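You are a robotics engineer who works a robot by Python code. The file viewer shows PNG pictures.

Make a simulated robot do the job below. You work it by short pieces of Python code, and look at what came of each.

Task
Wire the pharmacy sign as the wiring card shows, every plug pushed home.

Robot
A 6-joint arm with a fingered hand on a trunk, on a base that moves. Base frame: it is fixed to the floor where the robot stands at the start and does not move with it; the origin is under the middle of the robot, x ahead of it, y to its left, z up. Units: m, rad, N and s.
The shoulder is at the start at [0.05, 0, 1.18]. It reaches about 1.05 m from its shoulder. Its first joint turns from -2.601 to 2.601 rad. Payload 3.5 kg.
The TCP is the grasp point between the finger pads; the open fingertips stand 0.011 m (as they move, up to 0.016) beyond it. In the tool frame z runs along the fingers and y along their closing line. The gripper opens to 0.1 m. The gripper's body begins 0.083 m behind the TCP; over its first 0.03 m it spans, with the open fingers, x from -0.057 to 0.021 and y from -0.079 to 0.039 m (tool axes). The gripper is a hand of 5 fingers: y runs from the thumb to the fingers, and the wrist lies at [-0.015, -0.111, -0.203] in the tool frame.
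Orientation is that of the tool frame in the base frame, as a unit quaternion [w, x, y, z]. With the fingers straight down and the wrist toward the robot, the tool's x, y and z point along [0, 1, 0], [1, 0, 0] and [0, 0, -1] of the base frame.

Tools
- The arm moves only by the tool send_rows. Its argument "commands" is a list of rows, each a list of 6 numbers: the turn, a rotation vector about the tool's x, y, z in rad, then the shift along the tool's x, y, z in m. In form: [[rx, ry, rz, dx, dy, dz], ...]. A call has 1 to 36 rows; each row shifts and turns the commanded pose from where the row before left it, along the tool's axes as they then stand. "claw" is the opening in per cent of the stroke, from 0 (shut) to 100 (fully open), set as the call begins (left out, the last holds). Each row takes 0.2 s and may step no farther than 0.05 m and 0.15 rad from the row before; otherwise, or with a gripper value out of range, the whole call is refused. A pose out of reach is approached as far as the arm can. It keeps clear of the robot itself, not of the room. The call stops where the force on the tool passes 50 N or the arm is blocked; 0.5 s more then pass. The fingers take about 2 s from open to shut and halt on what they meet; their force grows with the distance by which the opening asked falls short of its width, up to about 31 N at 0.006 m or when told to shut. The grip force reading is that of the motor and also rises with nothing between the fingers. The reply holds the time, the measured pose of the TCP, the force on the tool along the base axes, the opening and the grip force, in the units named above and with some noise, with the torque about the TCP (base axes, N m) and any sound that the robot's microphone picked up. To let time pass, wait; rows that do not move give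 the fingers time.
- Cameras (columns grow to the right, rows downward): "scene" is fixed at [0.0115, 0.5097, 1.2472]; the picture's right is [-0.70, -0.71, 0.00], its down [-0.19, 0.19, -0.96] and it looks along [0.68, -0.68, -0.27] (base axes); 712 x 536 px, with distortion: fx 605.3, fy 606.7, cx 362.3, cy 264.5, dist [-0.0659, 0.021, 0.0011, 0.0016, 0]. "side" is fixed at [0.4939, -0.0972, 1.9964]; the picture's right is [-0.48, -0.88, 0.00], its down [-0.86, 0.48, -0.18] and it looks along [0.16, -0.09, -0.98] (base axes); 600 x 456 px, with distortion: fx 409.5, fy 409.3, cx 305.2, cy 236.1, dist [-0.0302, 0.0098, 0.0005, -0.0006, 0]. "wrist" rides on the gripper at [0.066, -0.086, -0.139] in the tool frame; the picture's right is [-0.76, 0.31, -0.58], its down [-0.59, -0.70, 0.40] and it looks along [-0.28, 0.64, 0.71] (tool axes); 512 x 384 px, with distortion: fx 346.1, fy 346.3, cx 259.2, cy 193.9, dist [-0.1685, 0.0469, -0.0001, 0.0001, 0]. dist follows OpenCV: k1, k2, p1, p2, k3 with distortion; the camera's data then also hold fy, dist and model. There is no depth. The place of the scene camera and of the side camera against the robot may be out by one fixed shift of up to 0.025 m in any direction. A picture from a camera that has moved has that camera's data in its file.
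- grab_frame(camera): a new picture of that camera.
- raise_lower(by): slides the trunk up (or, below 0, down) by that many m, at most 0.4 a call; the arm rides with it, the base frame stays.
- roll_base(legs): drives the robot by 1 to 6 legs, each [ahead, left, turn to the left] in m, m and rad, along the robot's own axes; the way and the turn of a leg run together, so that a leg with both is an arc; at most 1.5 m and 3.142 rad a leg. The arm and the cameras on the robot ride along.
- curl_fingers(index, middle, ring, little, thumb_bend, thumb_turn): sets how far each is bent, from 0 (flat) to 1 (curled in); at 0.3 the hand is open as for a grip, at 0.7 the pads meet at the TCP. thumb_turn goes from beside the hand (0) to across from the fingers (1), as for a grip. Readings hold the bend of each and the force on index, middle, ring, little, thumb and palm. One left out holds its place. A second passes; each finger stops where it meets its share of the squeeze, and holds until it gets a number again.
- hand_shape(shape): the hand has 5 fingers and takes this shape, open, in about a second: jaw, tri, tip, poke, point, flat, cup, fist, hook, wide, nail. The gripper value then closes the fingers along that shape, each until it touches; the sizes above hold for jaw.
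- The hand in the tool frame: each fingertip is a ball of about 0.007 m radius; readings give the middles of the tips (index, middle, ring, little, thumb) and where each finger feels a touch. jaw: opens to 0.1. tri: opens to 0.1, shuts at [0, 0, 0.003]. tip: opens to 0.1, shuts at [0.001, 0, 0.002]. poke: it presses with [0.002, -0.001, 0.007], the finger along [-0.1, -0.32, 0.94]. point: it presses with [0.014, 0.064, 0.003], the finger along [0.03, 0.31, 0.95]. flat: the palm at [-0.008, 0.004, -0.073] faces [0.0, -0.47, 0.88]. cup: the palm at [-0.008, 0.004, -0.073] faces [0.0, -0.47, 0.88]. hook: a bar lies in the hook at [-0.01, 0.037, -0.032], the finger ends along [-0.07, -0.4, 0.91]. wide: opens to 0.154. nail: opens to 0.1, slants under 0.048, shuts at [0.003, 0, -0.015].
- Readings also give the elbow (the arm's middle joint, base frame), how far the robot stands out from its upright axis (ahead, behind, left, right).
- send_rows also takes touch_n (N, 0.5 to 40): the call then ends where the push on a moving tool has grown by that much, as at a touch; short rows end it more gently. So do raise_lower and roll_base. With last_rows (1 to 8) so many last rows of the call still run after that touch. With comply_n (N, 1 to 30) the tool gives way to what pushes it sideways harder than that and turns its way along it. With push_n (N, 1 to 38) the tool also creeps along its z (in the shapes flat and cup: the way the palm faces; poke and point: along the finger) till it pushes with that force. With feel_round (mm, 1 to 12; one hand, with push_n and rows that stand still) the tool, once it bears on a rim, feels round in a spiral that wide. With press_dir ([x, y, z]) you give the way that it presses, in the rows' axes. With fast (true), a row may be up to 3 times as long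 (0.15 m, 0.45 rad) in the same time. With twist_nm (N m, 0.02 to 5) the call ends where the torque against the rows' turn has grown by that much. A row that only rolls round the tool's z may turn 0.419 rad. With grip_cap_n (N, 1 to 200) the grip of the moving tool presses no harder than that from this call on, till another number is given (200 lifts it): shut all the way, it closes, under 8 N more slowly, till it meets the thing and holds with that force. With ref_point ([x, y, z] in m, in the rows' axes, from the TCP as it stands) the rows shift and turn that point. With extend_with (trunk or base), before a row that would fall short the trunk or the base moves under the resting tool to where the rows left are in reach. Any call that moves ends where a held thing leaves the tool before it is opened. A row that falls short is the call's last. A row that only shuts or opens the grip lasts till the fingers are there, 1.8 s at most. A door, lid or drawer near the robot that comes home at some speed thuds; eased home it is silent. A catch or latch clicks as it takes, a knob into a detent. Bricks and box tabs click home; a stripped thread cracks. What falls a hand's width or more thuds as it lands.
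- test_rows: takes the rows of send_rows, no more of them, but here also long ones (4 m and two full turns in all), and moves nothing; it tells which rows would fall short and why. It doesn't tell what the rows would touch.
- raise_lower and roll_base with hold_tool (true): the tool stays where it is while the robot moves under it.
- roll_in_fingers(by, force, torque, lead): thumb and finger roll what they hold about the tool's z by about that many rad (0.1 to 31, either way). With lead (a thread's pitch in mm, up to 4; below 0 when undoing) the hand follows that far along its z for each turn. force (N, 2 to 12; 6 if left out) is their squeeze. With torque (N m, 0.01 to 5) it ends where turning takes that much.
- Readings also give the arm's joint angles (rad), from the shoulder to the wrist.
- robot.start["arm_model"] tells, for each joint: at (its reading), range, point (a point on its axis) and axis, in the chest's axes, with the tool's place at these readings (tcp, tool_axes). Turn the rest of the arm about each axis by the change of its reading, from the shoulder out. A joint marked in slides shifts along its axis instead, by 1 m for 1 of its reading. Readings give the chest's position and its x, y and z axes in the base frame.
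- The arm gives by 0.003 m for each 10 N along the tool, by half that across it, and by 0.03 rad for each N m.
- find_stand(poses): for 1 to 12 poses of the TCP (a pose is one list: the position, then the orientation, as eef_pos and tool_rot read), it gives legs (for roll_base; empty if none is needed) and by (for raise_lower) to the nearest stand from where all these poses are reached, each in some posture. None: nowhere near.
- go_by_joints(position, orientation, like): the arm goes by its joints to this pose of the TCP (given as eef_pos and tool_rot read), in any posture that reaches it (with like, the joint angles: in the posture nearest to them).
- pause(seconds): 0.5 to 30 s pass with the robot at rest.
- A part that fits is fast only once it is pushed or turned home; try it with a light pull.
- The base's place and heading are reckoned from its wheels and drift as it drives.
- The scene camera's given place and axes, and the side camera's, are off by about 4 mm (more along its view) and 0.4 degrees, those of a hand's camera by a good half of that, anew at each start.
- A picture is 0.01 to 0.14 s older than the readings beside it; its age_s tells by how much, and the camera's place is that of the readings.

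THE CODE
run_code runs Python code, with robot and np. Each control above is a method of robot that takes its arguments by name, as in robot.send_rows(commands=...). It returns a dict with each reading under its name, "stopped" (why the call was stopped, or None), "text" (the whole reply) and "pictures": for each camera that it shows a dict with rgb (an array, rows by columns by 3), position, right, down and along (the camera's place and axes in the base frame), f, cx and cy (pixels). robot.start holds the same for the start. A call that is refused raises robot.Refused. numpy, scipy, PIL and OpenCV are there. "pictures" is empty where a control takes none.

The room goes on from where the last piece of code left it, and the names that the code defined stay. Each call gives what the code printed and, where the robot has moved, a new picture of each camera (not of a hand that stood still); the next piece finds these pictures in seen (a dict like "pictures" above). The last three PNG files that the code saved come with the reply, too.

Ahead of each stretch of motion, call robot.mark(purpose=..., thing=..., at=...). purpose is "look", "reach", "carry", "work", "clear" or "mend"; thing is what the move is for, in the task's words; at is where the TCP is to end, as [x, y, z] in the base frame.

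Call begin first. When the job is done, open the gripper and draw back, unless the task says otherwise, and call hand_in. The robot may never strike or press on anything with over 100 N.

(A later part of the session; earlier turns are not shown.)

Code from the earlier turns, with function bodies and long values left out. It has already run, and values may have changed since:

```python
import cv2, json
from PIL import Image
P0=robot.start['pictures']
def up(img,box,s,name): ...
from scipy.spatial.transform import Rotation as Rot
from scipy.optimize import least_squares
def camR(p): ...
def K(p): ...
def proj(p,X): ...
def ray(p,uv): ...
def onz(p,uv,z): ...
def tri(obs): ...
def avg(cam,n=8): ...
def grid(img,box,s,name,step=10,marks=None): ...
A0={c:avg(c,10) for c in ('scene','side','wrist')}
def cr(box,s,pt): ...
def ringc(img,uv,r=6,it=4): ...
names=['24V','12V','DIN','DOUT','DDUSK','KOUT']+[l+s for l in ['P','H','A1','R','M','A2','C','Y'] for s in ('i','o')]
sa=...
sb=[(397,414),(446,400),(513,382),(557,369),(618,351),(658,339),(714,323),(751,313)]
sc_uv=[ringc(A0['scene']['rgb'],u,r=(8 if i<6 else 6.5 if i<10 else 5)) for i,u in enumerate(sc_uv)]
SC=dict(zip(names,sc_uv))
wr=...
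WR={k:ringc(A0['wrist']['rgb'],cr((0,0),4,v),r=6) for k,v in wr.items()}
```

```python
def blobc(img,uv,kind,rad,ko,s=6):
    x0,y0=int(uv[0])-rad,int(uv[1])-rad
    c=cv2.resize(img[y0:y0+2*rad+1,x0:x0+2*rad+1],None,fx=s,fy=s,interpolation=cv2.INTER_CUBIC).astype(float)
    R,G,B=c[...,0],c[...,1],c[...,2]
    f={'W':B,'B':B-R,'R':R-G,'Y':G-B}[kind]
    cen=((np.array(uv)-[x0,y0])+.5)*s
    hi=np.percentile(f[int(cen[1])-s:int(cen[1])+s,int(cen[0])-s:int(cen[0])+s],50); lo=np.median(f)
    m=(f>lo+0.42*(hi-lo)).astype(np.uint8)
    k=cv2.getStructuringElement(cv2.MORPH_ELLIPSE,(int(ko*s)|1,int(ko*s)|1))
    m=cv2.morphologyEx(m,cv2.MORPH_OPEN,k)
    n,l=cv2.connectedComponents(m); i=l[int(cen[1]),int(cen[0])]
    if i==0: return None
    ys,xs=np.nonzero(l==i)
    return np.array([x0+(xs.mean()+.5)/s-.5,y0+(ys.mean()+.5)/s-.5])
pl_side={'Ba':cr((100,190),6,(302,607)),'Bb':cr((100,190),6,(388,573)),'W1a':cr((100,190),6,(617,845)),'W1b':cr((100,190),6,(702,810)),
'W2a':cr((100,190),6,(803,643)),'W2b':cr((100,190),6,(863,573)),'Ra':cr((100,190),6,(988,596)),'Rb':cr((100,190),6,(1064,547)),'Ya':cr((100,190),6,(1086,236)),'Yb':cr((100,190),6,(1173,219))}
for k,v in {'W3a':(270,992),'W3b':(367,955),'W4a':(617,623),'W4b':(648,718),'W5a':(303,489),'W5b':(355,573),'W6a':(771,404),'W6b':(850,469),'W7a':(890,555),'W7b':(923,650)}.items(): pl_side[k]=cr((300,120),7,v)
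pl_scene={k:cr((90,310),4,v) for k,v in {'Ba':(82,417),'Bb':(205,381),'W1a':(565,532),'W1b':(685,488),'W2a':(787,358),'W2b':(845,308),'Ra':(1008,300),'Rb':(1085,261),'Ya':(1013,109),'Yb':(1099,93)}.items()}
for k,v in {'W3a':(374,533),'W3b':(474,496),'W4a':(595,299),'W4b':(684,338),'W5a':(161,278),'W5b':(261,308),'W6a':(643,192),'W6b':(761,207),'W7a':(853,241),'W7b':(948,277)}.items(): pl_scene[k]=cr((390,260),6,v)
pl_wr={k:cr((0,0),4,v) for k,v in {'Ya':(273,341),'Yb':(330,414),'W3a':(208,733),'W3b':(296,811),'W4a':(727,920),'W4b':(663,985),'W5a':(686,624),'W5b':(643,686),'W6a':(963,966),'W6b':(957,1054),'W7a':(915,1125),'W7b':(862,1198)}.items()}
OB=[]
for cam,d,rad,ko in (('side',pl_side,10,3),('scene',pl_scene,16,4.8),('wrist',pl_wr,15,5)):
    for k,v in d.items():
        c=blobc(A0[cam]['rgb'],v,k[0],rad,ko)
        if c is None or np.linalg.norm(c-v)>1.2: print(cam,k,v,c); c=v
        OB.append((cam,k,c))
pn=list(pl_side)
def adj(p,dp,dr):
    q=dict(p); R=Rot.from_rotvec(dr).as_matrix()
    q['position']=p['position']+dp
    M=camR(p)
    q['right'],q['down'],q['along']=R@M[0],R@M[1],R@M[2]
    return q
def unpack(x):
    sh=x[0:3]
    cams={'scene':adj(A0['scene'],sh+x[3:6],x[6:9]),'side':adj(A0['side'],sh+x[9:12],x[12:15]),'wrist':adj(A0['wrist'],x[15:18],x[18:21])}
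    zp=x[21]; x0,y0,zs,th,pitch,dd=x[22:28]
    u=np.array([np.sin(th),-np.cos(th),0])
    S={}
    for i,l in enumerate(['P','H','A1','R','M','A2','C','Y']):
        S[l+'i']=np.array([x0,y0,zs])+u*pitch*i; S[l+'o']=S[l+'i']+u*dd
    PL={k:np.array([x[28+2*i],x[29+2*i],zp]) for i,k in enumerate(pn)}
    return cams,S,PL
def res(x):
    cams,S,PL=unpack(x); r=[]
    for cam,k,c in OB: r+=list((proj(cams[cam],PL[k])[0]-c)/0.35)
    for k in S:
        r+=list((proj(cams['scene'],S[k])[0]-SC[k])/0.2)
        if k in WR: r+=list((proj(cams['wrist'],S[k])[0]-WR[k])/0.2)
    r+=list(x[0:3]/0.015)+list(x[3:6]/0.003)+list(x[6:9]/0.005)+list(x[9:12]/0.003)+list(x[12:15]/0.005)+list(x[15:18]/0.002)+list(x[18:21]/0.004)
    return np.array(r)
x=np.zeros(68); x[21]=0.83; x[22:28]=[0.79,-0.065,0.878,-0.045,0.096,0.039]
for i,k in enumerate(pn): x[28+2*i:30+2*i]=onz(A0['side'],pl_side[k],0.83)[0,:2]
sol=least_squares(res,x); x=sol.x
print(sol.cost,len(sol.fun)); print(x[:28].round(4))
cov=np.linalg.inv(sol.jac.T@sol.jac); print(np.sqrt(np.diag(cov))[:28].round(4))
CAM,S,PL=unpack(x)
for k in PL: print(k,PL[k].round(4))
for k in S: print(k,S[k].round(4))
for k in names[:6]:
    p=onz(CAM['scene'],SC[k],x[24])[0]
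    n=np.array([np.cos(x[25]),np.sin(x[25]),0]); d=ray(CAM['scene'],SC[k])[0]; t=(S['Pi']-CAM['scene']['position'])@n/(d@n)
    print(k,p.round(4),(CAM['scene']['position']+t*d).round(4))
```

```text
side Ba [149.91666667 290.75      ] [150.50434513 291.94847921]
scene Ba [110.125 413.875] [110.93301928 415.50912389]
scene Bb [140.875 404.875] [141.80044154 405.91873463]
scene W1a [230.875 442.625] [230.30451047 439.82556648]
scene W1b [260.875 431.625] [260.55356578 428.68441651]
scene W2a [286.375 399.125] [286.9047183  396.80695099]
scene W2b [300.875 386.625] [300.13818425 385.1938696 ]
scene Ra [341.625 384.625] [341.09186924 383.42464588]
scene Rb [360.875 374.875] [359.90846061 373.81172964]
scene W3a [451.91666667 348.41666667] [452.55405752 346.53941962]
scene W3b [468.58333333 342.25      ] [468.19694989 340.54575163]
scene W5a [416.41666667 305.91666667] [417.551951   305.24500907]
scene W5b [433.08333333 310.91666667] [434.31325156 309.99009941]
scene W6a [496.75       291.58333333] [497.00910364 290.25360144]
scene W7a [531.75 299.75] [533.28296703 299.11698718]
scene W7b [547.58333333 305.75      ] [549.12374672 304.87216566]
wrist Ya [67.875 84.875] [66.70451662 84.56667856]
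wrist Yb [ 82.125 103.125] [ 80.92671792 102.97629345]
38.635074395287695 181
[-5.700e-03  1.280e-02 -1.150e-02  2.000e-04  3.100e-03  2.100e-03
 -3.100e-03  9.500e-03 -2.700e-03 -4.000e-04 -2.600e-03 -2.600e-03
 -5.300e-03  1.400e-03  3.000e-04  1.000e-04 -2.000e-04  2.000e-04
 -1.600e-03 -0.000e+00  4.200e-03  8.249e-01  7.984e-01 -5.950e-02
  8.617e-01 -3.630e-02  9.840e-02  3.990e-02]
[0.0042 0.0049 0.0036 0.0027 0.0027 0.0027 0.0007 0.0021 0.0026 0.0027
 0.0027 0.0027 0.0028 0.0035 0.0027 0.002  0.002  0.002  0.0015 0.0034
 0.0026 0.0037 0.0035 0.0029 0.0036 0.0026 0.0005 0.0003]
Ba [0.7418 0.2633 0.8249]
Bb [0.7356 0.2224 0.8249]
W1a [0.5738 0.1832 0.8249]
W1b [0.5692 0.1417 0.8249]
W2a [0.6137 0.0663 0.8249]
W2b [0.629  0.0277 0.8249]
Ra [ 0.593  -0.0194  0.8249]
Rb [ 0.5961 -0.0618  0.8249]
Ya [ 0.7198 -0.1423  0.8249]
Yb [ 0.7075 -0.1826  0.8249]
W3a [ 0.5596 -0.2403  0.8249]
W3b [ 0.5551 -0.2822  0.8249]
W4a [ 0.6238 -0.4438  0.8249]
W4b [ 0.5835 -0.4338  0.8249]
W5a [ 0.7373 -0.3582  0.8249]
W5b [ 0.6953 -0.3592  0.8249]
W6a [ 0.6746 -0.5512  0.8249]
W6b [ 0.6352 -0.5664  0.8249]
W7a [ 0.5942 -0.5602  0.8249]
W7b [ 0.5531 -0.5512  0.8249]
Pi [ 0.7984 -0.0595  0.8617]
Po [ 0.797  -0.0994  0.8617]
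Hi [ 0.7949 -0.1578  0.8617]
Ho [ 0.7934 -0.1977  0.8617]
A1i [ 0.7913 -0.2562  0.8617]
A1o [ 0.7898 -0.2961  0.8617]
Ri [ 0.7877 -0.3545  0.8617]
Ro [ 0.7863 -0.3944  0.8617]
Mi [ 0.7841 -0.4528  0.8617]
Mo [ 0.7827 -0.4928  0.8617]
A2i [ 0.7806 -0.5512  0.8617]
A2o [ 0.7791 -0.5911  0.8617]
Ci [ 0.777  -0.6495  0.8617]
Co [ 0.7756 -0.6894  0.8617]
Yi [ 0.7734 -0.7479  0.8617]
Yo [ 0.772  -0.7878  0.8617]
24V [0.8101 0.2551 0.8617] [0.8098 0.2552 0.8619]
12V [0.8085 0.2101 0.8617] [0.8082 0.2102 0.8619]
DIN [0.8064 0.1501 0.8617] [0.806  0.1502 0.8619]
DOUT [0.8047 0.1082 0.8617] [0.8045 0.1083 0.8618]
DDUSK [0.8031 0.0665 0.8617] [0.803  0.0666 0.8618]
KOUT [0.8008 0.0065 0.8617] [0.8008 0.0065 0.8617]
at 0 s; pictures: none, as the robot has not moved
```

```python
for i,k in enumerate(names[:6]):
    n=np.array([np.cos(x[25]),np.sin(x[25]),0]); d=ray(CAM['scene'],SC[k])[0]; t=(S['Pi']-CAM['scene']['position'])@n/(d@n)
    S[k]=CAM['scene']['position']+t*d
TH=x[25]; X_BA=x.copy()
# letter P: top front-left corner, top back-left; base corners
grid(A0['scene']['rgb'],(215,215,335,360),8,'a.png')
grid(A0['side']['rgb'],(190,160,300,245),10,'b.png')
# table corners
for uv in [cr((100,190),6,(362,1110)),cr((90,50),3,(1293,424)),cr((100,190),6,(63,400))]:
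    print('table',onz(CAM['side'],uv,0.818).round(3))
# rectified top view
def ortho(p,z,xr=(0.45,0.9),yr=(0.35,-0.85),res=0.001,img=None):
    xs=np.arange(xr[1],xr[0],-res); ys=np.arange(yr[0],yr[1],-res)
    YY,XX=np.meshgrid(ys,xs)
    P=np.c_[XX.ravel(),YY.ravel(),np.full(XX.size,z)]
    Xc=(P-p['position'])@camR(p).T
    a=Xc[:,0]/Xc[:,2]; b=Xc[:,1]/Xc[:,2]; r2=a*a+b*b; k1,k2,p1,p2,k3=p['dist']
    f=1+k1*r2+k2*r2*r2+k3*r2**3
    u=p['f']*(a*f+2*p1*a*b+p2*(r2+2*a*a))+p['cx']; v=p['fy']*(b*f+p1*(r2+2*b*b)+2*p2*a*b)+p['cy']
    u[(Xc[:,2]<0.01)|(r2>1.5)]=-10
    o=cv2.remap(p['rgb'] if img is None else img,u.reshape(XX.shape).astype(np.float32),v.reshape(XX.shape).astype(np.float32),cv2.INTER_CUBIC)
    return o
def ticks(o,xr,yr,res,step=0.05):
    o=o.copy()
    for y in np.arange(np.ceil(yr[1]/step)*step,yr[0],step):
        c=int(round((yr[0]-y)/res)); cv2.line(o,(c,0),(c,8),(255,255,0),1); cv2.putText(o,'%.2f'%y,(c-16,20),0,0.38,(255,255,0),1)
    for x_ in np.arange(np.ceil(xr[0]/step)*step,xr[1],step):
        c=int(round((xr[1]-x_)/res)); cv2.line(o,(0,c),(8,c),(255,255,0),1); cv2.putText(o,'%.2f'%x_,(10,c+4),0,0.38,(255,255,0),1)
    return o
Image.fromarray(ticks(ortho(CAM['side'],0.825,res=0.0008),(0.45,0.9),(0.35,-0.85),0.0008)).save('c.png')
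```

```text
table [[0.524 0.339 0.818]]
table [[ 0.48  -0.824  0.818]]
table [[0.888 0.325 0.818]]
at 0 s; pictures: a.png, b.png, c.png
```

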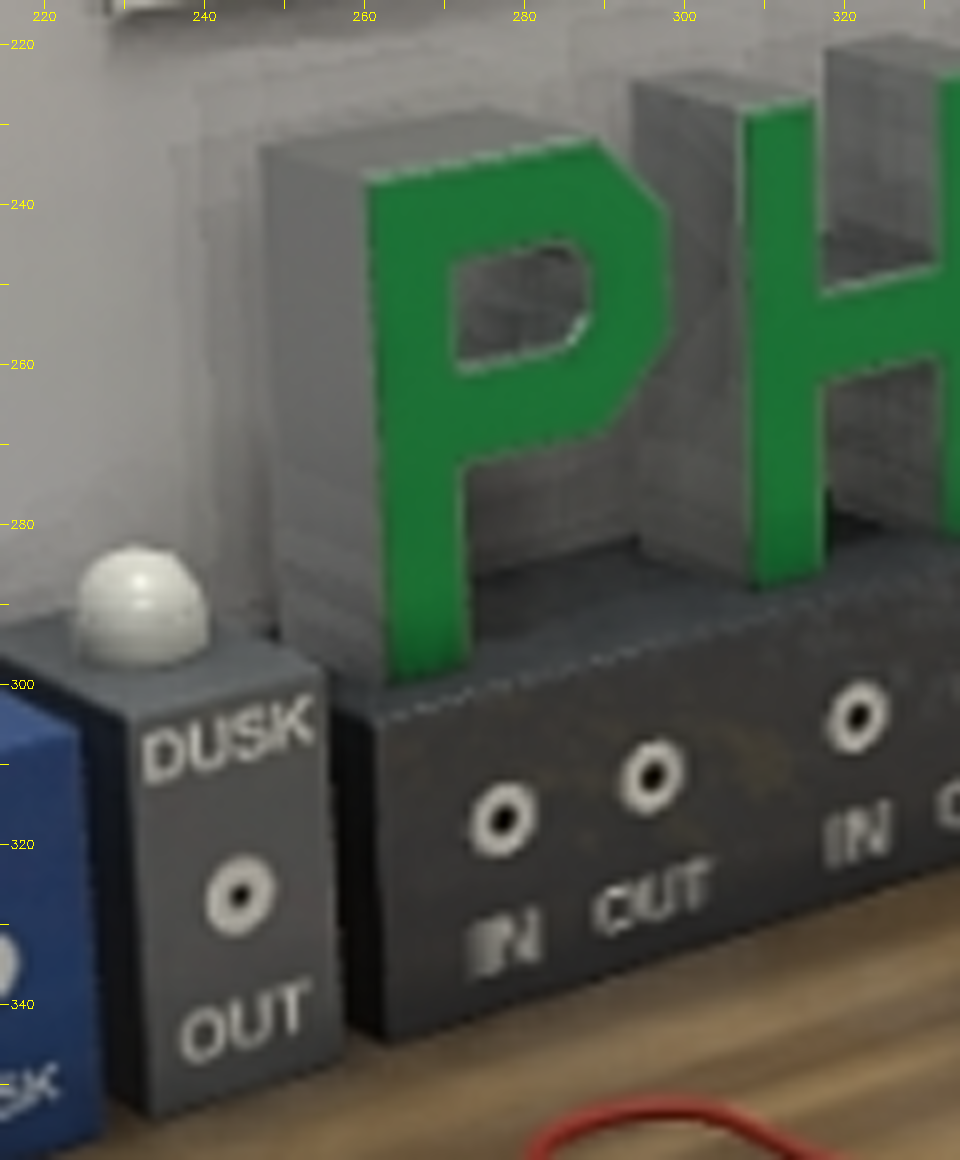

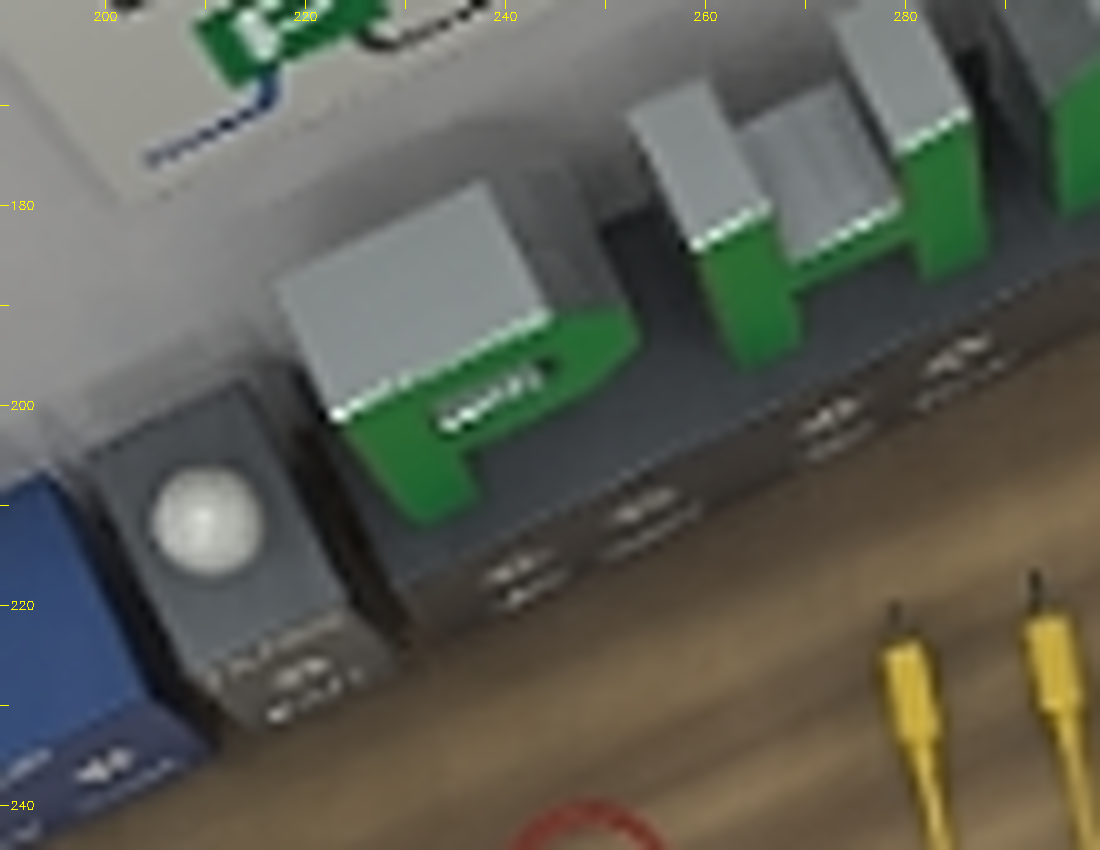

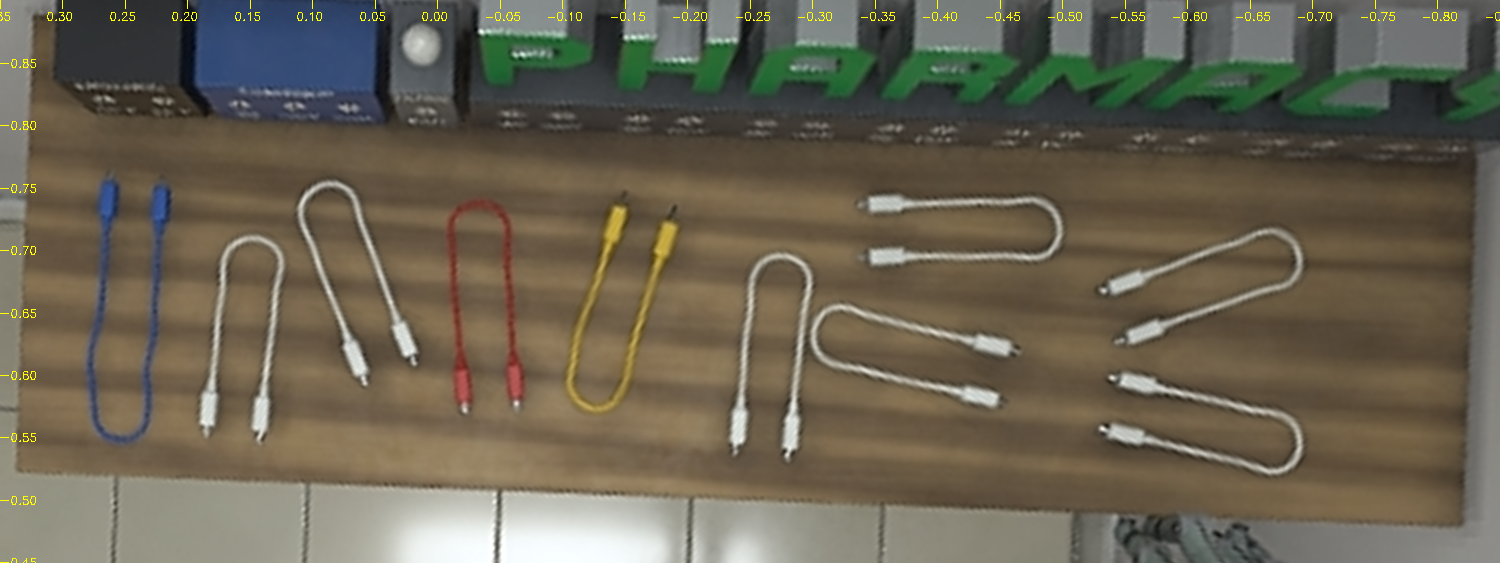

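```python
for nm,a,b in [('P top front left',(260.2,237),(222.9,201.2)),('P top back left',(247,232.8),(216.6,188.3)),('base top front left',(261,304.5),(228.5,218.5)),('dusk top front left',(230.8,304),(208.5,228)),('dusk bottom front left',(233.5,353.8),(215,233.5)),('card bl',(228.3,216),(201.7,179.8))]:
    X,e=tri([(CAM['scene'],a),(CAM['side'],b)]); print(nm,X.round(4),e)
AM=robot.start['arm_model']; q0=np.array(AM['at']); PT=np.array(AM['point']); AX=np.array(AM['axis']); RG=np.array(AM['range'])
R0=np.array(AM['tool_axes']).T; T0=np.array(AM['tcp'])
def fk(q,all=False):
    R=np.eye(3); t=np.zeros(3); pts=[]
    for i in range(7):
        d=q[i]-q0[i]
        pts.append(R@PT[i]+t)
        if i==2: continue
        if AM['slides'][i]: t=t+R@AX[i]*d
        else:
            Ri=Rot.from_rotvec(AX[i]/np.linalg.norm(AX[i])*d).as_matrix()
            t=t+R@(PT[i]-Ri@PT[i]); R=R@Ri
    if all: return R@T0+t,R@R0,pts
    return R@T0+t,R@R0
IDX=[0,1,3,4,5,6]
def ik(p,R,qi,chest=np.array([0.0007,0.0005,1.1788]),yaw=0.,bounded=False):
    Rz=Rot.from_euler('z',yaw).as_matrix()
    pl=Rz.T@(np.array(p)-chest); Rl=Rz.T@R
    def f(v):
        q=np.zeros(7); q[IDX]=v; a,B=fk(q)
        return np.r_[a-pl,0.3*Rot.from_matrix(B@Rl.T).as_rotvec()]
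    s=least_squares(f,np.array(qi)[IDX],method='lm')
    q=np.zeros(7); q[IDX]=s.x
    return q,np.linalg.norm(s.fun)
def margin(q):
    m=np.minimum(q-RG[:,0],RG[:,1]-q)[IDX]; m[2]*=5; return m
def Rgrip(psi,phi,opt='A'):
    # psi: heading of the pin in the base frame; phi: fingers lean toward the pin
    a=np.array([np.cos(psi),np.sin(psi),0]); up=np.array([0,0,1.])
    z=np.sin(phi)*a-np.cos(phi)*up; xx=np.cos(phi)*a+np.sin(phi)*up
    if opt=='B': xx=-xx
    return np.c_[xx,np.cross(z,xx),z]
print('J6 point in tool',R0.T@(PT[5]-T0),'J7 pt',R0.T@(PT[6]-T0),'J7 axis',R0.T@AX[6])
def allik(p,R,**kw):
    out=[]
    for j5 in (-2.4,-0.8,0.8,2.4):
        for j6 in (-1.3,1.3):
            for j7 in (-2,0,2):
                q,e=ik(p,R,[0.3,1.4,0,0.15,j5,j6,j7],**kw)
                if e<1e-5:
                    for i in (0,1,4,5,6): q[i]=(q[i]+np.pi)%(2*np.pi)-np.pi
                    if q[3]>-0.3 and q[1]>0 and not any(np.abs(q-o).max()<1e-3 for o in out): out.append(q)
    return out
np.set_printoptions(suppress=True,precision=4,linewidth=170)
for k in ('12V','Pi','Ri','Yi'):
    for o in allik(S[k]-[0.02,0,0],Rgrip(TH,0.55)): print(k,o.round(2),margin(o).min().round(2))
PSI={'Ba':0,'Bb':0,'W1a':178,'W1b':178,'W2a':200,'W2b':200,'Ra':181,'Rb':181,'Ya':-16,'Yb':-16,'W3a':175,'W3b':175,'W4a':-104,'W4b':-104,'W5a':89,'W5b':89,'W6a':112,'W6b':112,'W7a':78,'W7b':78}
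for k in PL:
    if k[-1]=='a':
        for o in allik(PL[k],Rgrip(np.radians(PSI[k]),0.55)): print(k,o.round(2),margin(o).min().round(2))
```

```text
P top front left [ 0.8152 -0.0417  1.003 ] [array([-0.2, -0. ]), array([0.1, 0. ])]
P top back left [ 0.8527 -0.0422  1.0034] [array([0.3, 0.1]), array([-0.2, -0. ])]
base top front left [ 0.8013 -0.0281  0.8916] [array([-0.3, -0.1]), array([0.2, 0. ])]
dusk top front left [0.8    0.0304 0.9071] [array([0.1, 0. ]), array([-0.1, -0. ])]
dusk bottom front left [0.8014 0.0303 0.8199] [array([-0.1, -0. ]), array([0.1, 0. ])]
card bl [ 0.8783 -0.0221  1.0317] [array([-0.2, -0. ]), array([0.1, 0. ])]
J6 point in tool [-0.01509233 -0.1112985  -0.202994  ] J7 pt [-0.01506761 -0.0720985  -0.150994  ] J7 axis [-2.0380000e-05  6.0180004e-01  7.9860016e-01]
12V [-0.48  1.36  0.    0.24 -0.84 -1.36  2.46] 0.47
12V [-0.48  1.36  0.    0.24  2.3   1.36 -0.68] 0.47
Pi [-0.09  1.33  0.    0.15 -0.84 -1.06  2.22] 0.67
Pi [-0.09  1.33  0.    0.15  2.3   1.06 -0.93] 0.56
Ri [ 0.38  1.34  0.    0.19  2.46  0.74 -1.36] 0.4
Ri [ 0.38  1.34  0.    0.19 -0.68 -0.74  1.79] 0.68
Yi [ 0.82  1.4   0.    0.4   2.91  0.6  -2.03] -0.33
Yi [ 0.82  1.4   0.    0.4  -0.23 -0.6   1.11] -0.33
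Ba [-0.58  1.3   0.    0.23 -0.84 -1.37  2.55] 0.45
Ba [-0.58  1.3   0.    0.23  2.3   1.37 -0.59] 0.51
W1a [-0.1   1.28  0.    0.19 -2.42  1.69  1.84] 0.31
W1a [-0.1   1.28  0.    0.19  0.72 -1.69 -1.31] 0.31
W2a [-0.    1.31  0.    0.26  0.48 -1.99 -1.69] 0.02
W2a [-0.    1.31  0.    0.26 -2.66  1.99  1.45] 0.02
Ra [ 0.19  1.3   0.    0.22  0.56 -1.91 -1.57] 0.1
Ra [ 0.19  1.3   0.    0.22 -2.58  1.91  1.57] 0.1
Ya [ 0.01  1.26  0.    0.14 -0.88 -1.12  2.38] 0.6
Ya [ 0.01  1.26  0.    0.14  2.26  1.12 -0.76] 0.6
W3a [ 0.53  1.31  0.    0.26  0.42 -2.03 -1.78] -0.02
W3a [ 0.53  1.31  0.    0.26 -2.72  2.03  1.36] -0.02
W4a [ 0.46  1.34  0.    0.34 -0.61 -1.9   3.08] -0.08
W4a [ 0.46  1.34  0.    0.34  2.54  1.9  -0.06] -0.02
W5a [ 0.69  1.32  0.    0.29  0.86 -1.19 -0.77] 0.21
W5a [ 0.69  1.32  0.    0.29 -2.28  1.19  2.37] 0.21
W6a [ 0.89  1.36  0.    0.44  0.77 -1.65 -1.14] -0.55
W6a [ 0.89  1.36  0.    0.44 -2.37  1.65  2.  ] -0.55
W7a [ 1.01  1.33  0.    0.31  0.85 -1.29 -0.85] 0.08
W7a [ 1.01  1.33  0.    0.31 -2.29  1.29  2.3 ] 0.08
at 0 s; pictures: none, as the robot has not moved
```

```python
ps=[robot.grab_frame(camera='wrist')['pictures']['wrist'] for i in range(8)]
print(np.array([p['position'] for p in ps]).std(0), np.array([p['along'] for p in ps]).std(0))
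robot.mark(purpose='reach',thing='plug of a white lead',at=[0.675,-0.551,0.826])
r=robot.hand_shape(shape='tip'); print(r['text'])
A1={c:avg(c,4) for c in ('scene','side','wrist')}
up(A1['scene']['rgb'],(520,0,712,170),5,'a.png')
up(A1['side']['rgb'],(420,190,600,456),4,'b.png')
```

```text
[0. 0. 0.] [0. 0. 0.]
clock: 0.9
eef_pos: [0.4211, -0.4129, 1.1957]
tool_rot: [0.0, 0.707, 0.707, 0.0]
ft_force: [0.2, -0.9, 0.0]
torque: [0.01, -0.01, -0.01]
finger_gap: 0.0996
grasp_force: 0.0
shape: tip
bend: [0.3, 0.89, 0.91, 0.91, 0.29, 0.98]
finger forces: [0.1, 0.1, 0.0, 0.0, 0.1, 0.0]
fingertips: [[0.0008, 0.0547, 0.0003], [-0.009, -0.0107, -0.0297], [-0.024, -0.0157, -0.0352], [-0.0352, -0.013, -0.041], [0.0008, -0.0584, 0.0029]]
joint angles: [1.025, 1.983, 0.0, 0.065, 0.541, -1.604, -0.899]
elbow: [0.2596, -0.3476, 1.3549]
trunk travel left (down, up): [-0.675, 0.035]
robot x, y, heading: [0.0029, 0.0, 0.006]
stands out: [0.485, 0.31, 0.31, 0.479]
chest position: [0.0007, 0.0005, 1.1788]
chest axes: [[1.0, 0.0, -0.0001], [0.0, 1.0, 0.0004], [0.0001, -0.0004, 1.0]]
at 1 s; pictures: scene, wrist, side, a.png, b.png
```

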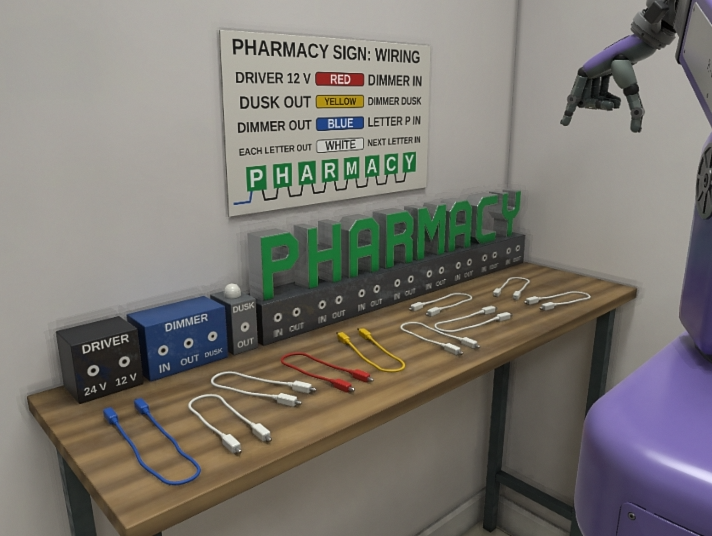

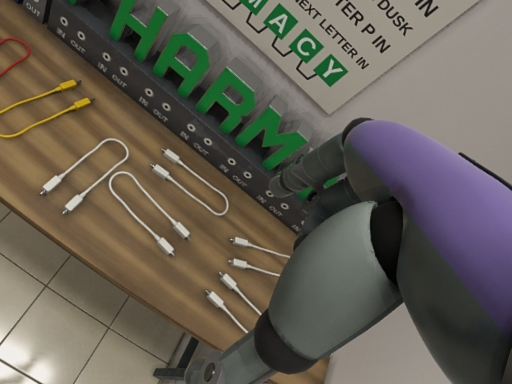

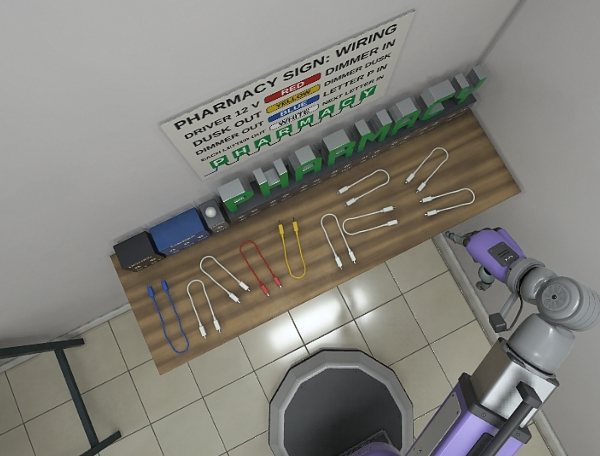

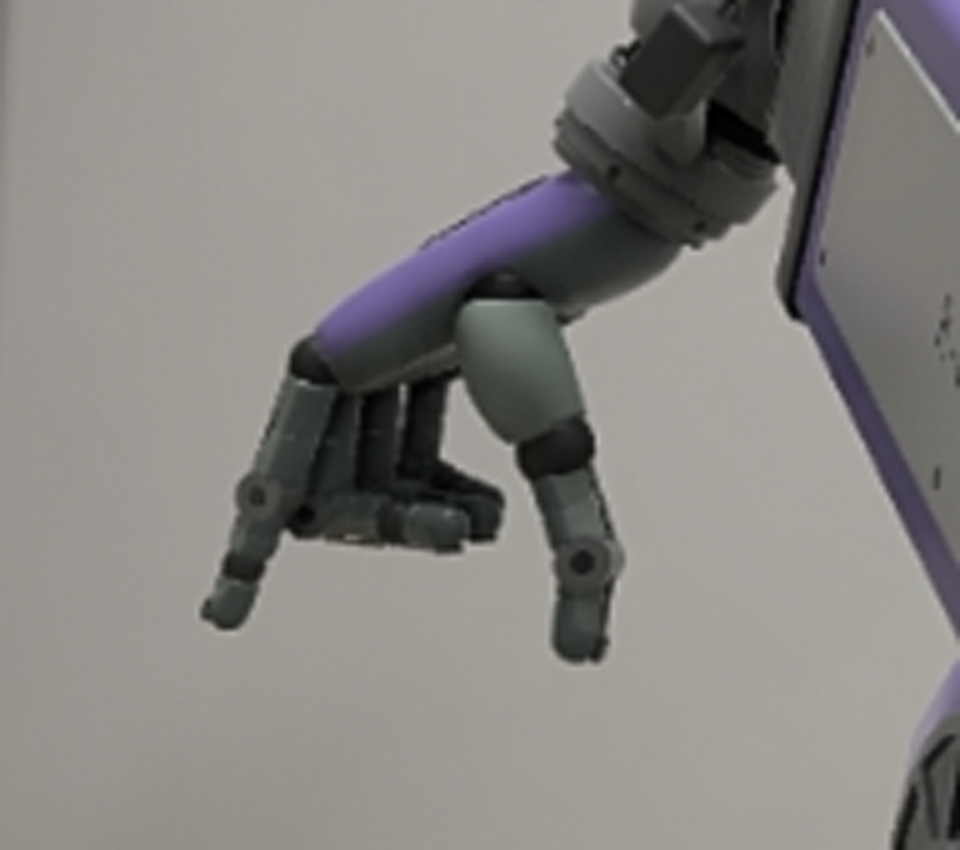

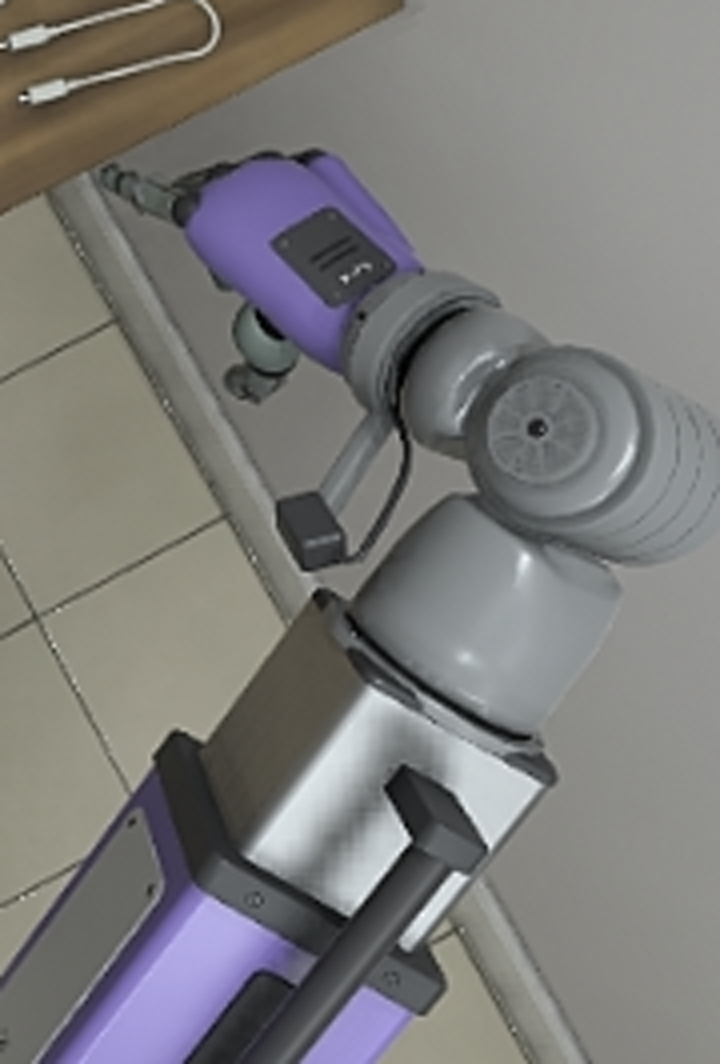

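```python
PHI=np.radians(28)
def bestq(p,R,chest,br=-1):
    best=None
    for j5,j7 in ((0.6,-1.3),(-0.8,2.2),(-0.3,-2.5),(0,0.5)):
        q,e=ik(p,R,[0.0,1.3,0,0.15,j5,-1.3,j7],chest=chest)
        if e<1e-5:
            for i in (0,1,4,5,6): q[i]=(q[i]+np.pi)%(2*np.pi)-np.pi
            if q[5]<0 and q[1]>0 and q[3]>-0.3: return q
    return None
for by in (0,-0.2,-0.3,-0.4):
  for bx in (0,0.08):
    ch=np.array([bx,by,1.20]); s=''
    for k in ('Ba','W1a','W2a','Ra','Ya','W3a','W4b','W5a','W6b','W7a'):
        q=bestq(PL[k],Rgrip(np.radians(PSI[k]),PHI),ch); m=margin(q); s+=' %s:%.2f(%d)'%(k,m.min(),m.argmin())
    for k in ('12V','Pi','Ri','Yi'):
        q=bestq(S[k]-[0.015,0,0],Rgrip(TH,PHI),ch); m=margin(q); s+=' %s:%.2f(%d)'%(k,m.min(),m.argmin())
    print(bx,by,s)
ch=np.array([0.05,-0.35,1.20])
for psi in range(-180,181,20):
    q=bestq([0.64,-0.45,0.826],Rgrip(np.radians(psi),PHI),ch); print(psi,q.round(2),margin(q).min().round(2))
```

```text
0 0  Ba:0.45(2) W1a:0.38(4) W2a:0.09(4) Ra:0.17(4) Ya:0.58(1) W3a:0.05(4) W4b:-0.05(5) W5a:0.23(2) W6b:-0.46(2) W7a:0.10(2) 12V:0.38(2) Pi:0.65(1) Ri:0.64(2) Yi:-0.40(2)
0.08 0  Ba:0.43(5) W1a:0.42(4) W2a:0.12(4) Ra:0.19(4) Ya:0.37(2) W3a:0.05(4) W4b:-0.02(5) W5a:0.52(2) W6b:-0.24(2) W7a:0.30(2) 12V:0.52(5) Pi:0.48(2) Ri:0.63(1) Yi:-0.13(2)
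0 -0.2  Ba:-0.16(2) W1a:0.49(2) W2a:0.22(4) Ra:0.34(4) Ya:0.46(5) W3a:0.20(4) W4b:0.02(5) W5a:0.60(1) W6b:0.27(2) W7a:0.58(1) 12V:-0.16(2) Pi:0.56(2) Ri:0.65(1) Yi:0.25(2)
0.08 -0.2  Ba:0.11(2) W1a:0.59(1) W2a:0.26(4) Ra:0.38(4) Ya:0.40(5) W3a:0.22(4) W4b:0.01(5) W5a:0.56(1) W6b:0.49(4) W7a:0.55(2) 12V:0.14(2) Pi:0.57(5) Ri:0.42(2) Yi:0.56(2)
0 -0.3  Ba:-0.51(2) W1a:0.28(2) W2a:0.10(2) Ra:0.43(4) Ya:0.37(5) W3a:0.30(4) W4b:0.00(4) W5a:0.58(1) W6b:0.59(2) W7a:0.47(2) 12V:-0.49(2) Pi:0.35(2) Ri:0.65(1) Yi:0.51(2)
0.08 -0.3  Ba:-0.27(2) W1a:0.60(2) W2a:0.33(4) Ra:0.47(4) Ya:0.31(5) W3a:0.32(4) W4b:0.04(4) W5a:0.40(2) W6b:0.58(1) W7a:0.20(2) 12V:-0.21(2) Pi:0.49(5) Ri:0.43(2) Yi:0.65(1)
0 -0.4  Ba:-0.89(2) W1a:0.01(2) W2a:-0.11(2) Ra:0.38(2) Ya:0.30(5) W3a:0.39(4) W4b:-0.03(4) W5a:0.57(1) W6b:0.58(1) W7a:0.20(2) 12V:-0.84(2) Pi:0.09(2) Ri:0.65(1) Yi:0.66(1)
0.08 -0.4  Ba:-0.67(2) W1a:0.31(2) W2a:0.22(2) Ra:0.56(4) Ya:0.23(5) W3a:0.43(4) W4b:0.00(4) W5a:0.29(2) W6b:0.49(2) W7a:-0.10(2) 12V:-0.59(2) Pi:0.40(2) Ri:0.53(2) Yi:0.59(2)
-180 [ 0.32  1.28  0.    0.23  0.5  -1.9  -1.71] 0.11
-160 [ 0.24  1.29  0.    0.25  0.33 -2.01 -1.97] -0.0
-140 [ 0.17  1.29  0.    0.25  0.12 -2.07 -2.25] -0.06
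-120 [ 0.09  1.29  0.    0.24 -0.1  -2.07 -2.55] -0.06
-100 [ 0.02  1.28  0.    0.22 -0.31 -2.   -2.84] 0.0
-80 [-0.04  1.26  0.    0.18 -0.49 -1.88 -3.11] -0.11
-60 [-0.08  1.24  0.    0.14 -0.64 -1.7   2.94] 0.06
-40 [-0.1   1.21  0.    0.09 -0.76 -1.48  2.72] 0.28
-20 [-0.09  1.17  0.    0.04 -0.85 -1.21  2.51] 0.19
0 [-0.03  1.13  0.   -0.   -0.9  -0.9   2.26] -0.02
20 [ 0.08  1.1   0.   -0.03 -0.82 -0.56  1.9 ] -0.15
40 [ 0.22  1.1   0.   -0.04 -0.22 -0.32  1.01] -0.18
60 [ 0.34  1.12  0.   -0.02  0.65 -0.45 -0.15] -0.1
80 [ 0.43  1.15  0.    0.02  0.86 -0.75 -0.62] 0.08
100 [ 0.47  1.19  0.    0.06  0.87 -1.04 -0.88] 0.31
120 [ 0.47  1.22  0.    0.11  0.82 -1.31 -1.08] 0.56
140 [ 0.43  1.25  0.    0.16  0.75 -1.54 -1.28] 0.46
160 [ 0.38  1.27  0.    0.2   0.64 -1.74 -1.48] 0.27
180 [ 0.32  1.28  0.    0.23  0.5  -1.9  -1.71] 0.11
at 1 s; pictures: none, as the robot has not moved
```

```python
from scipy.interpolate import BSpline
LAST={'r':r}
def q2R(q): return Rot.from_quat([q[1],q[2],q[3],q[0]]).as_matrix()
def pose(r=None):
    r=r or LAST['r']; return np.array(r['eef_pos'],float),q2R(r['tool_rot'])
def psiphi(R):
    yv=R[:,1]; psi=np.arctan2(yv[0],-yv[1])
    if psi<np.radians(-85): psi+=2*np.pi
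    a=np.array([np.cos(psi),np.sin(psi),0]); return psi,np.arctan2(R[:,2]@a,-R[2,2])
def poses2rows(p0,R0_,PS):
    rows=[]
    for p,R in PS:
        rows.append([float(v) for v in np.r_[Rot.from_matrix(R0_.T@R).as_rotvec(),R0_.T@(p-p0)]]); p0,R0_=p,R
    return rows
def plan(wps,v=0.04,w=0.13,ease=(0.5,0.35),start=None):
    """wps: control points (x,y,z,psi,phi) of a smooth curve from the present pose to the last one"""
    p0,R0_=start or pose(); ps,ph=psiphi(R0_)
    rs=Rot.from_matrix(Rgrip(ps,ph).T@R0_).as_rotvec()
    C=np.array([np.r_[p0,ps,ph]]+[np.array(w_,float) for w_ in wps])
    k=min(2,len(C)-1); t=np.r_[[0]*k,np.linspace(0,1,len(C)-k+1),[1]*k]
    u=np.linspace(0,1,600); D=BSpline(t,C,k)(u); d=np.diff(D,axis=0)
    c=np.maximum(np.linalg.norm(d[:,:3],axis=1)/v,np.linalg.norm(d[:,3:],axis=1)/w)+1e-9
    s=np.r_[0,np.cumsum(c)]; mid=(s[1:]+s[:-1])/2
    sp=np.minimum(1,np.minimum(ease[0]+0.6*mid,ease[1]+0.6*(s[-1]-mid)))
    T=np.r_[0,np.cumsum(c/sp)]; n=max(1,int(np.ceil(T[-1])))
    PS=[]
    for i in range(1,n+1):
        ui=np.interp(T[-1]*i/n,T,u); a=BSpline(t,C,k)(ui)
        PS.append((a[:3],Rgrip(a[3],a[4])@Rot.from_rotvec(rs*(1-i/n)).as_matrix()))
    return poses2rows(p0,R0_,PS),PS
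def show(r,extra=()):
    LAST['r']=r; p,R=pose(r); ps,ph=psiphi(R)
    print('t',r['clock'],'stop',r['stopped'],'p',p,'psi %.1f phi %.1f'%(np.degrees(ps),np.degrees(ph)),'F',r['ft_force'],'gap',r['finger_gap'],'grip',r['grasp_force'])
    for l in r['text'].split('\n'):
        if not any(l.startswith(k) for k in ('clock','eef_pos','tool_rot','ft_force','torque','finger_gap','grasp_force','shape','bend','finger forces','fingertips','joint angles','elbow','trunk travel','robot x','stands out','chest')) or any(l.startswith(k) for k in extra): print('   ',l)
    return r
def jcheck(PS):
    q=np.array(LAST['r']['joint angles']); ch=np.array(LAST['r']['chest position']); ax=np.array(LAST['r']['chest axes']); yaw=np.arctan2(ax[0][1],ax[0][0]); worst=(9,None,None); dq=0
    for p,R in PS:
        q2,e=ik(p,R,q,chest=ch,yaw=yaw); dq=max(dq,np.abs(q2-q).max()); q=q2; m=margin(q)
        if m.min()<worst[0]: worst=(round(m.min(),2),int(m.argmin()),p.round(3))
    return worst,q.round(2),round(dq,2)
def go(wps,v=0.04,w=0.13,ease=(0.5,0.35),dry=False,extra=(),**kw):
    rows,PS=plan(wps,v,w,ease); jc=jcheck(PS)
    if dry or jc[0][0]<0: print(len(rows),'rows',jc); print(robot.test_rows(commands=rows[:36])['text'])
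    if dry: return
    assert jc[0][0]>-0.03 and len(rows)<=36
    return show(robot.send_rows(commands=rows,**kw),extra)
robot.mark(purpose='reach',thing='plug of a white lead',at=[0.675,-0.551,0.826])
r=show(robot.roll_base(legs=[[0,-0.22,0]]),('robot x','chest','joint','stands'))
go([[0.58,-0.58,1.08,np.radians(105),np.radians(20)],[0.675,-0.551,0.96,np.radians(112),PHI],[0.675,-0.551,0.885,np.radians(112),PHI]],dry=True)
```

```text
t 2.9 stop None p [ 0.4188 -0.6335  1.1948] psi 89.7 phi 0.1 F [0.9, -1.2, 0.5] gap 0.0996 grip 0.0
    joint angles: [1.025, 1.983, 0.0, 0.065, 0.541, -1.606, -0.899]
    robot x, y, heading: [0.0011, -0.2226, -0.0]
    stands out: [0.486, 0.31, 0.31, 0.48]
    chest position: [-0.0013, -0.2218, 1.1797]
    chest axes: [[1.0, -0.0045, -0.0001], [0.0045, 1.0, 0.0005], [0.0001, -0.0005, 1.0]]
12 rows ((np.float64(0.33), 2, array([ 0.675, -0.551,  0.885])), array([ 0.69,  1.4 ,  0.  ,  0.27,  0.79, -1.5 , -1.01]), np.float64(0.06))
every row is in reach
fingertips at the last pose, as now bent (base frame): [[0.726, -0.53, 0.887], [0.672, -0.578, 0.91], [0.675, -0.595, 0.911], [0.68, -0.606, 0.913], [0.621, -0.572, 0.884]]
at 3 s; pictures: scene, wrist, side
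```

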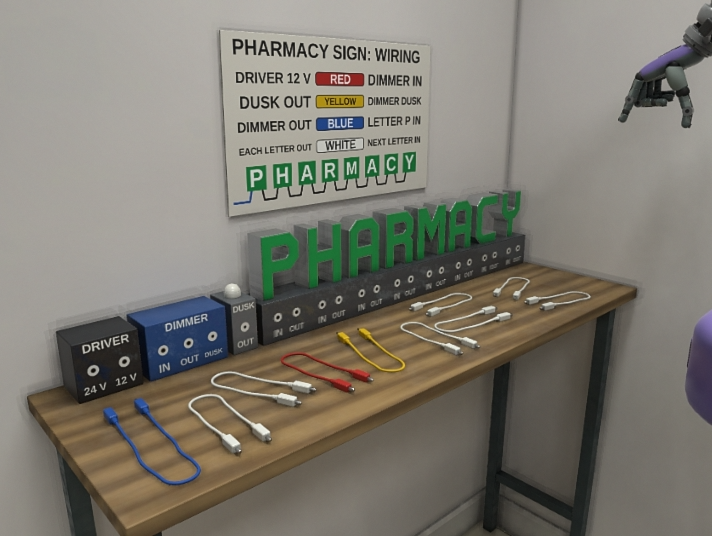

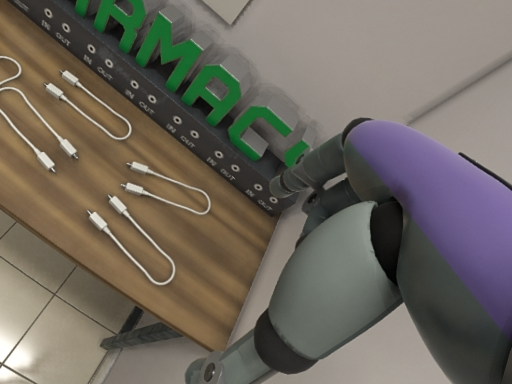

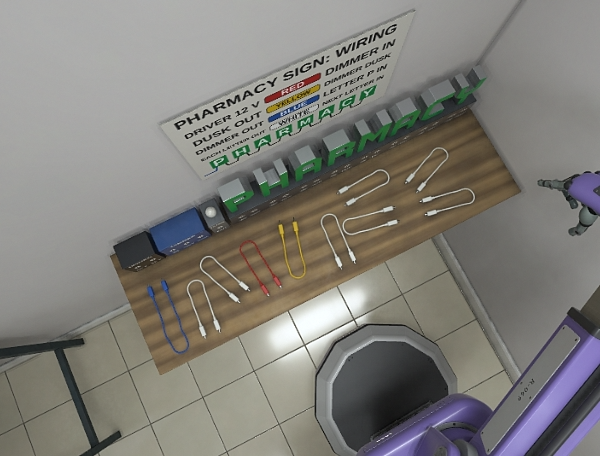

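```python
VIEWS=[]
def snap(tag,n=4):
    p=avg('wrist',n); p['tag']=tag; p['pose']=pose(); VIEWS.append(p); return p
v1=snap('afterroll')
robot.mark(purpose='reach',thing='plug of a white lead',at=[0.675,-0.551,0.826])
r=go([[0.58,-0.58,1.08,np.radians(105),np.radians(20)],[0.675,-0.551,0.96,np.radians(112),PHI],[0.675,-0.551,0.875,np.radians(112),PHI]],claw=27,extra=('fingertips','joint','chest p','bend'))
v2=snap('hover W6a')
grid(v2['rgb'],(60,120,380,384),4,'a.png',marks=proj(v2,[PL[k] for k in ('W6a','W6b','W7a','W7b')]))
```

```text
t 6.5 stop None p [ 0.674  -0.5511  0.8767] psi 112.0 phi 28.3 F [-0.6, 0.1, -0.2] gap 0.025 grip 0.1
    bend: [0.57, 0.91, 0.94, 0.96, 0.6, 1.0]
    fingertips: [[-0.0004, 0.0198, 0.0036], [-0.0089, -0.0128, -0.0316], [-0.0239, -0.0169, -0.0409], [-0.0325, -0.0161, -0.0482], [0.0011, -0.0219, 0.0042]]
    joint angles: [0.696, 1.395, 0.0, 0.267, 0.792, -1.499, -1.023]
    joints allow a turn about the tool's z of: [2.793, 0.0]
    chest position: [0.0002, -0.2201, 1.1798]
at 7 s; pictures: scene, wrist, side, a.png
```

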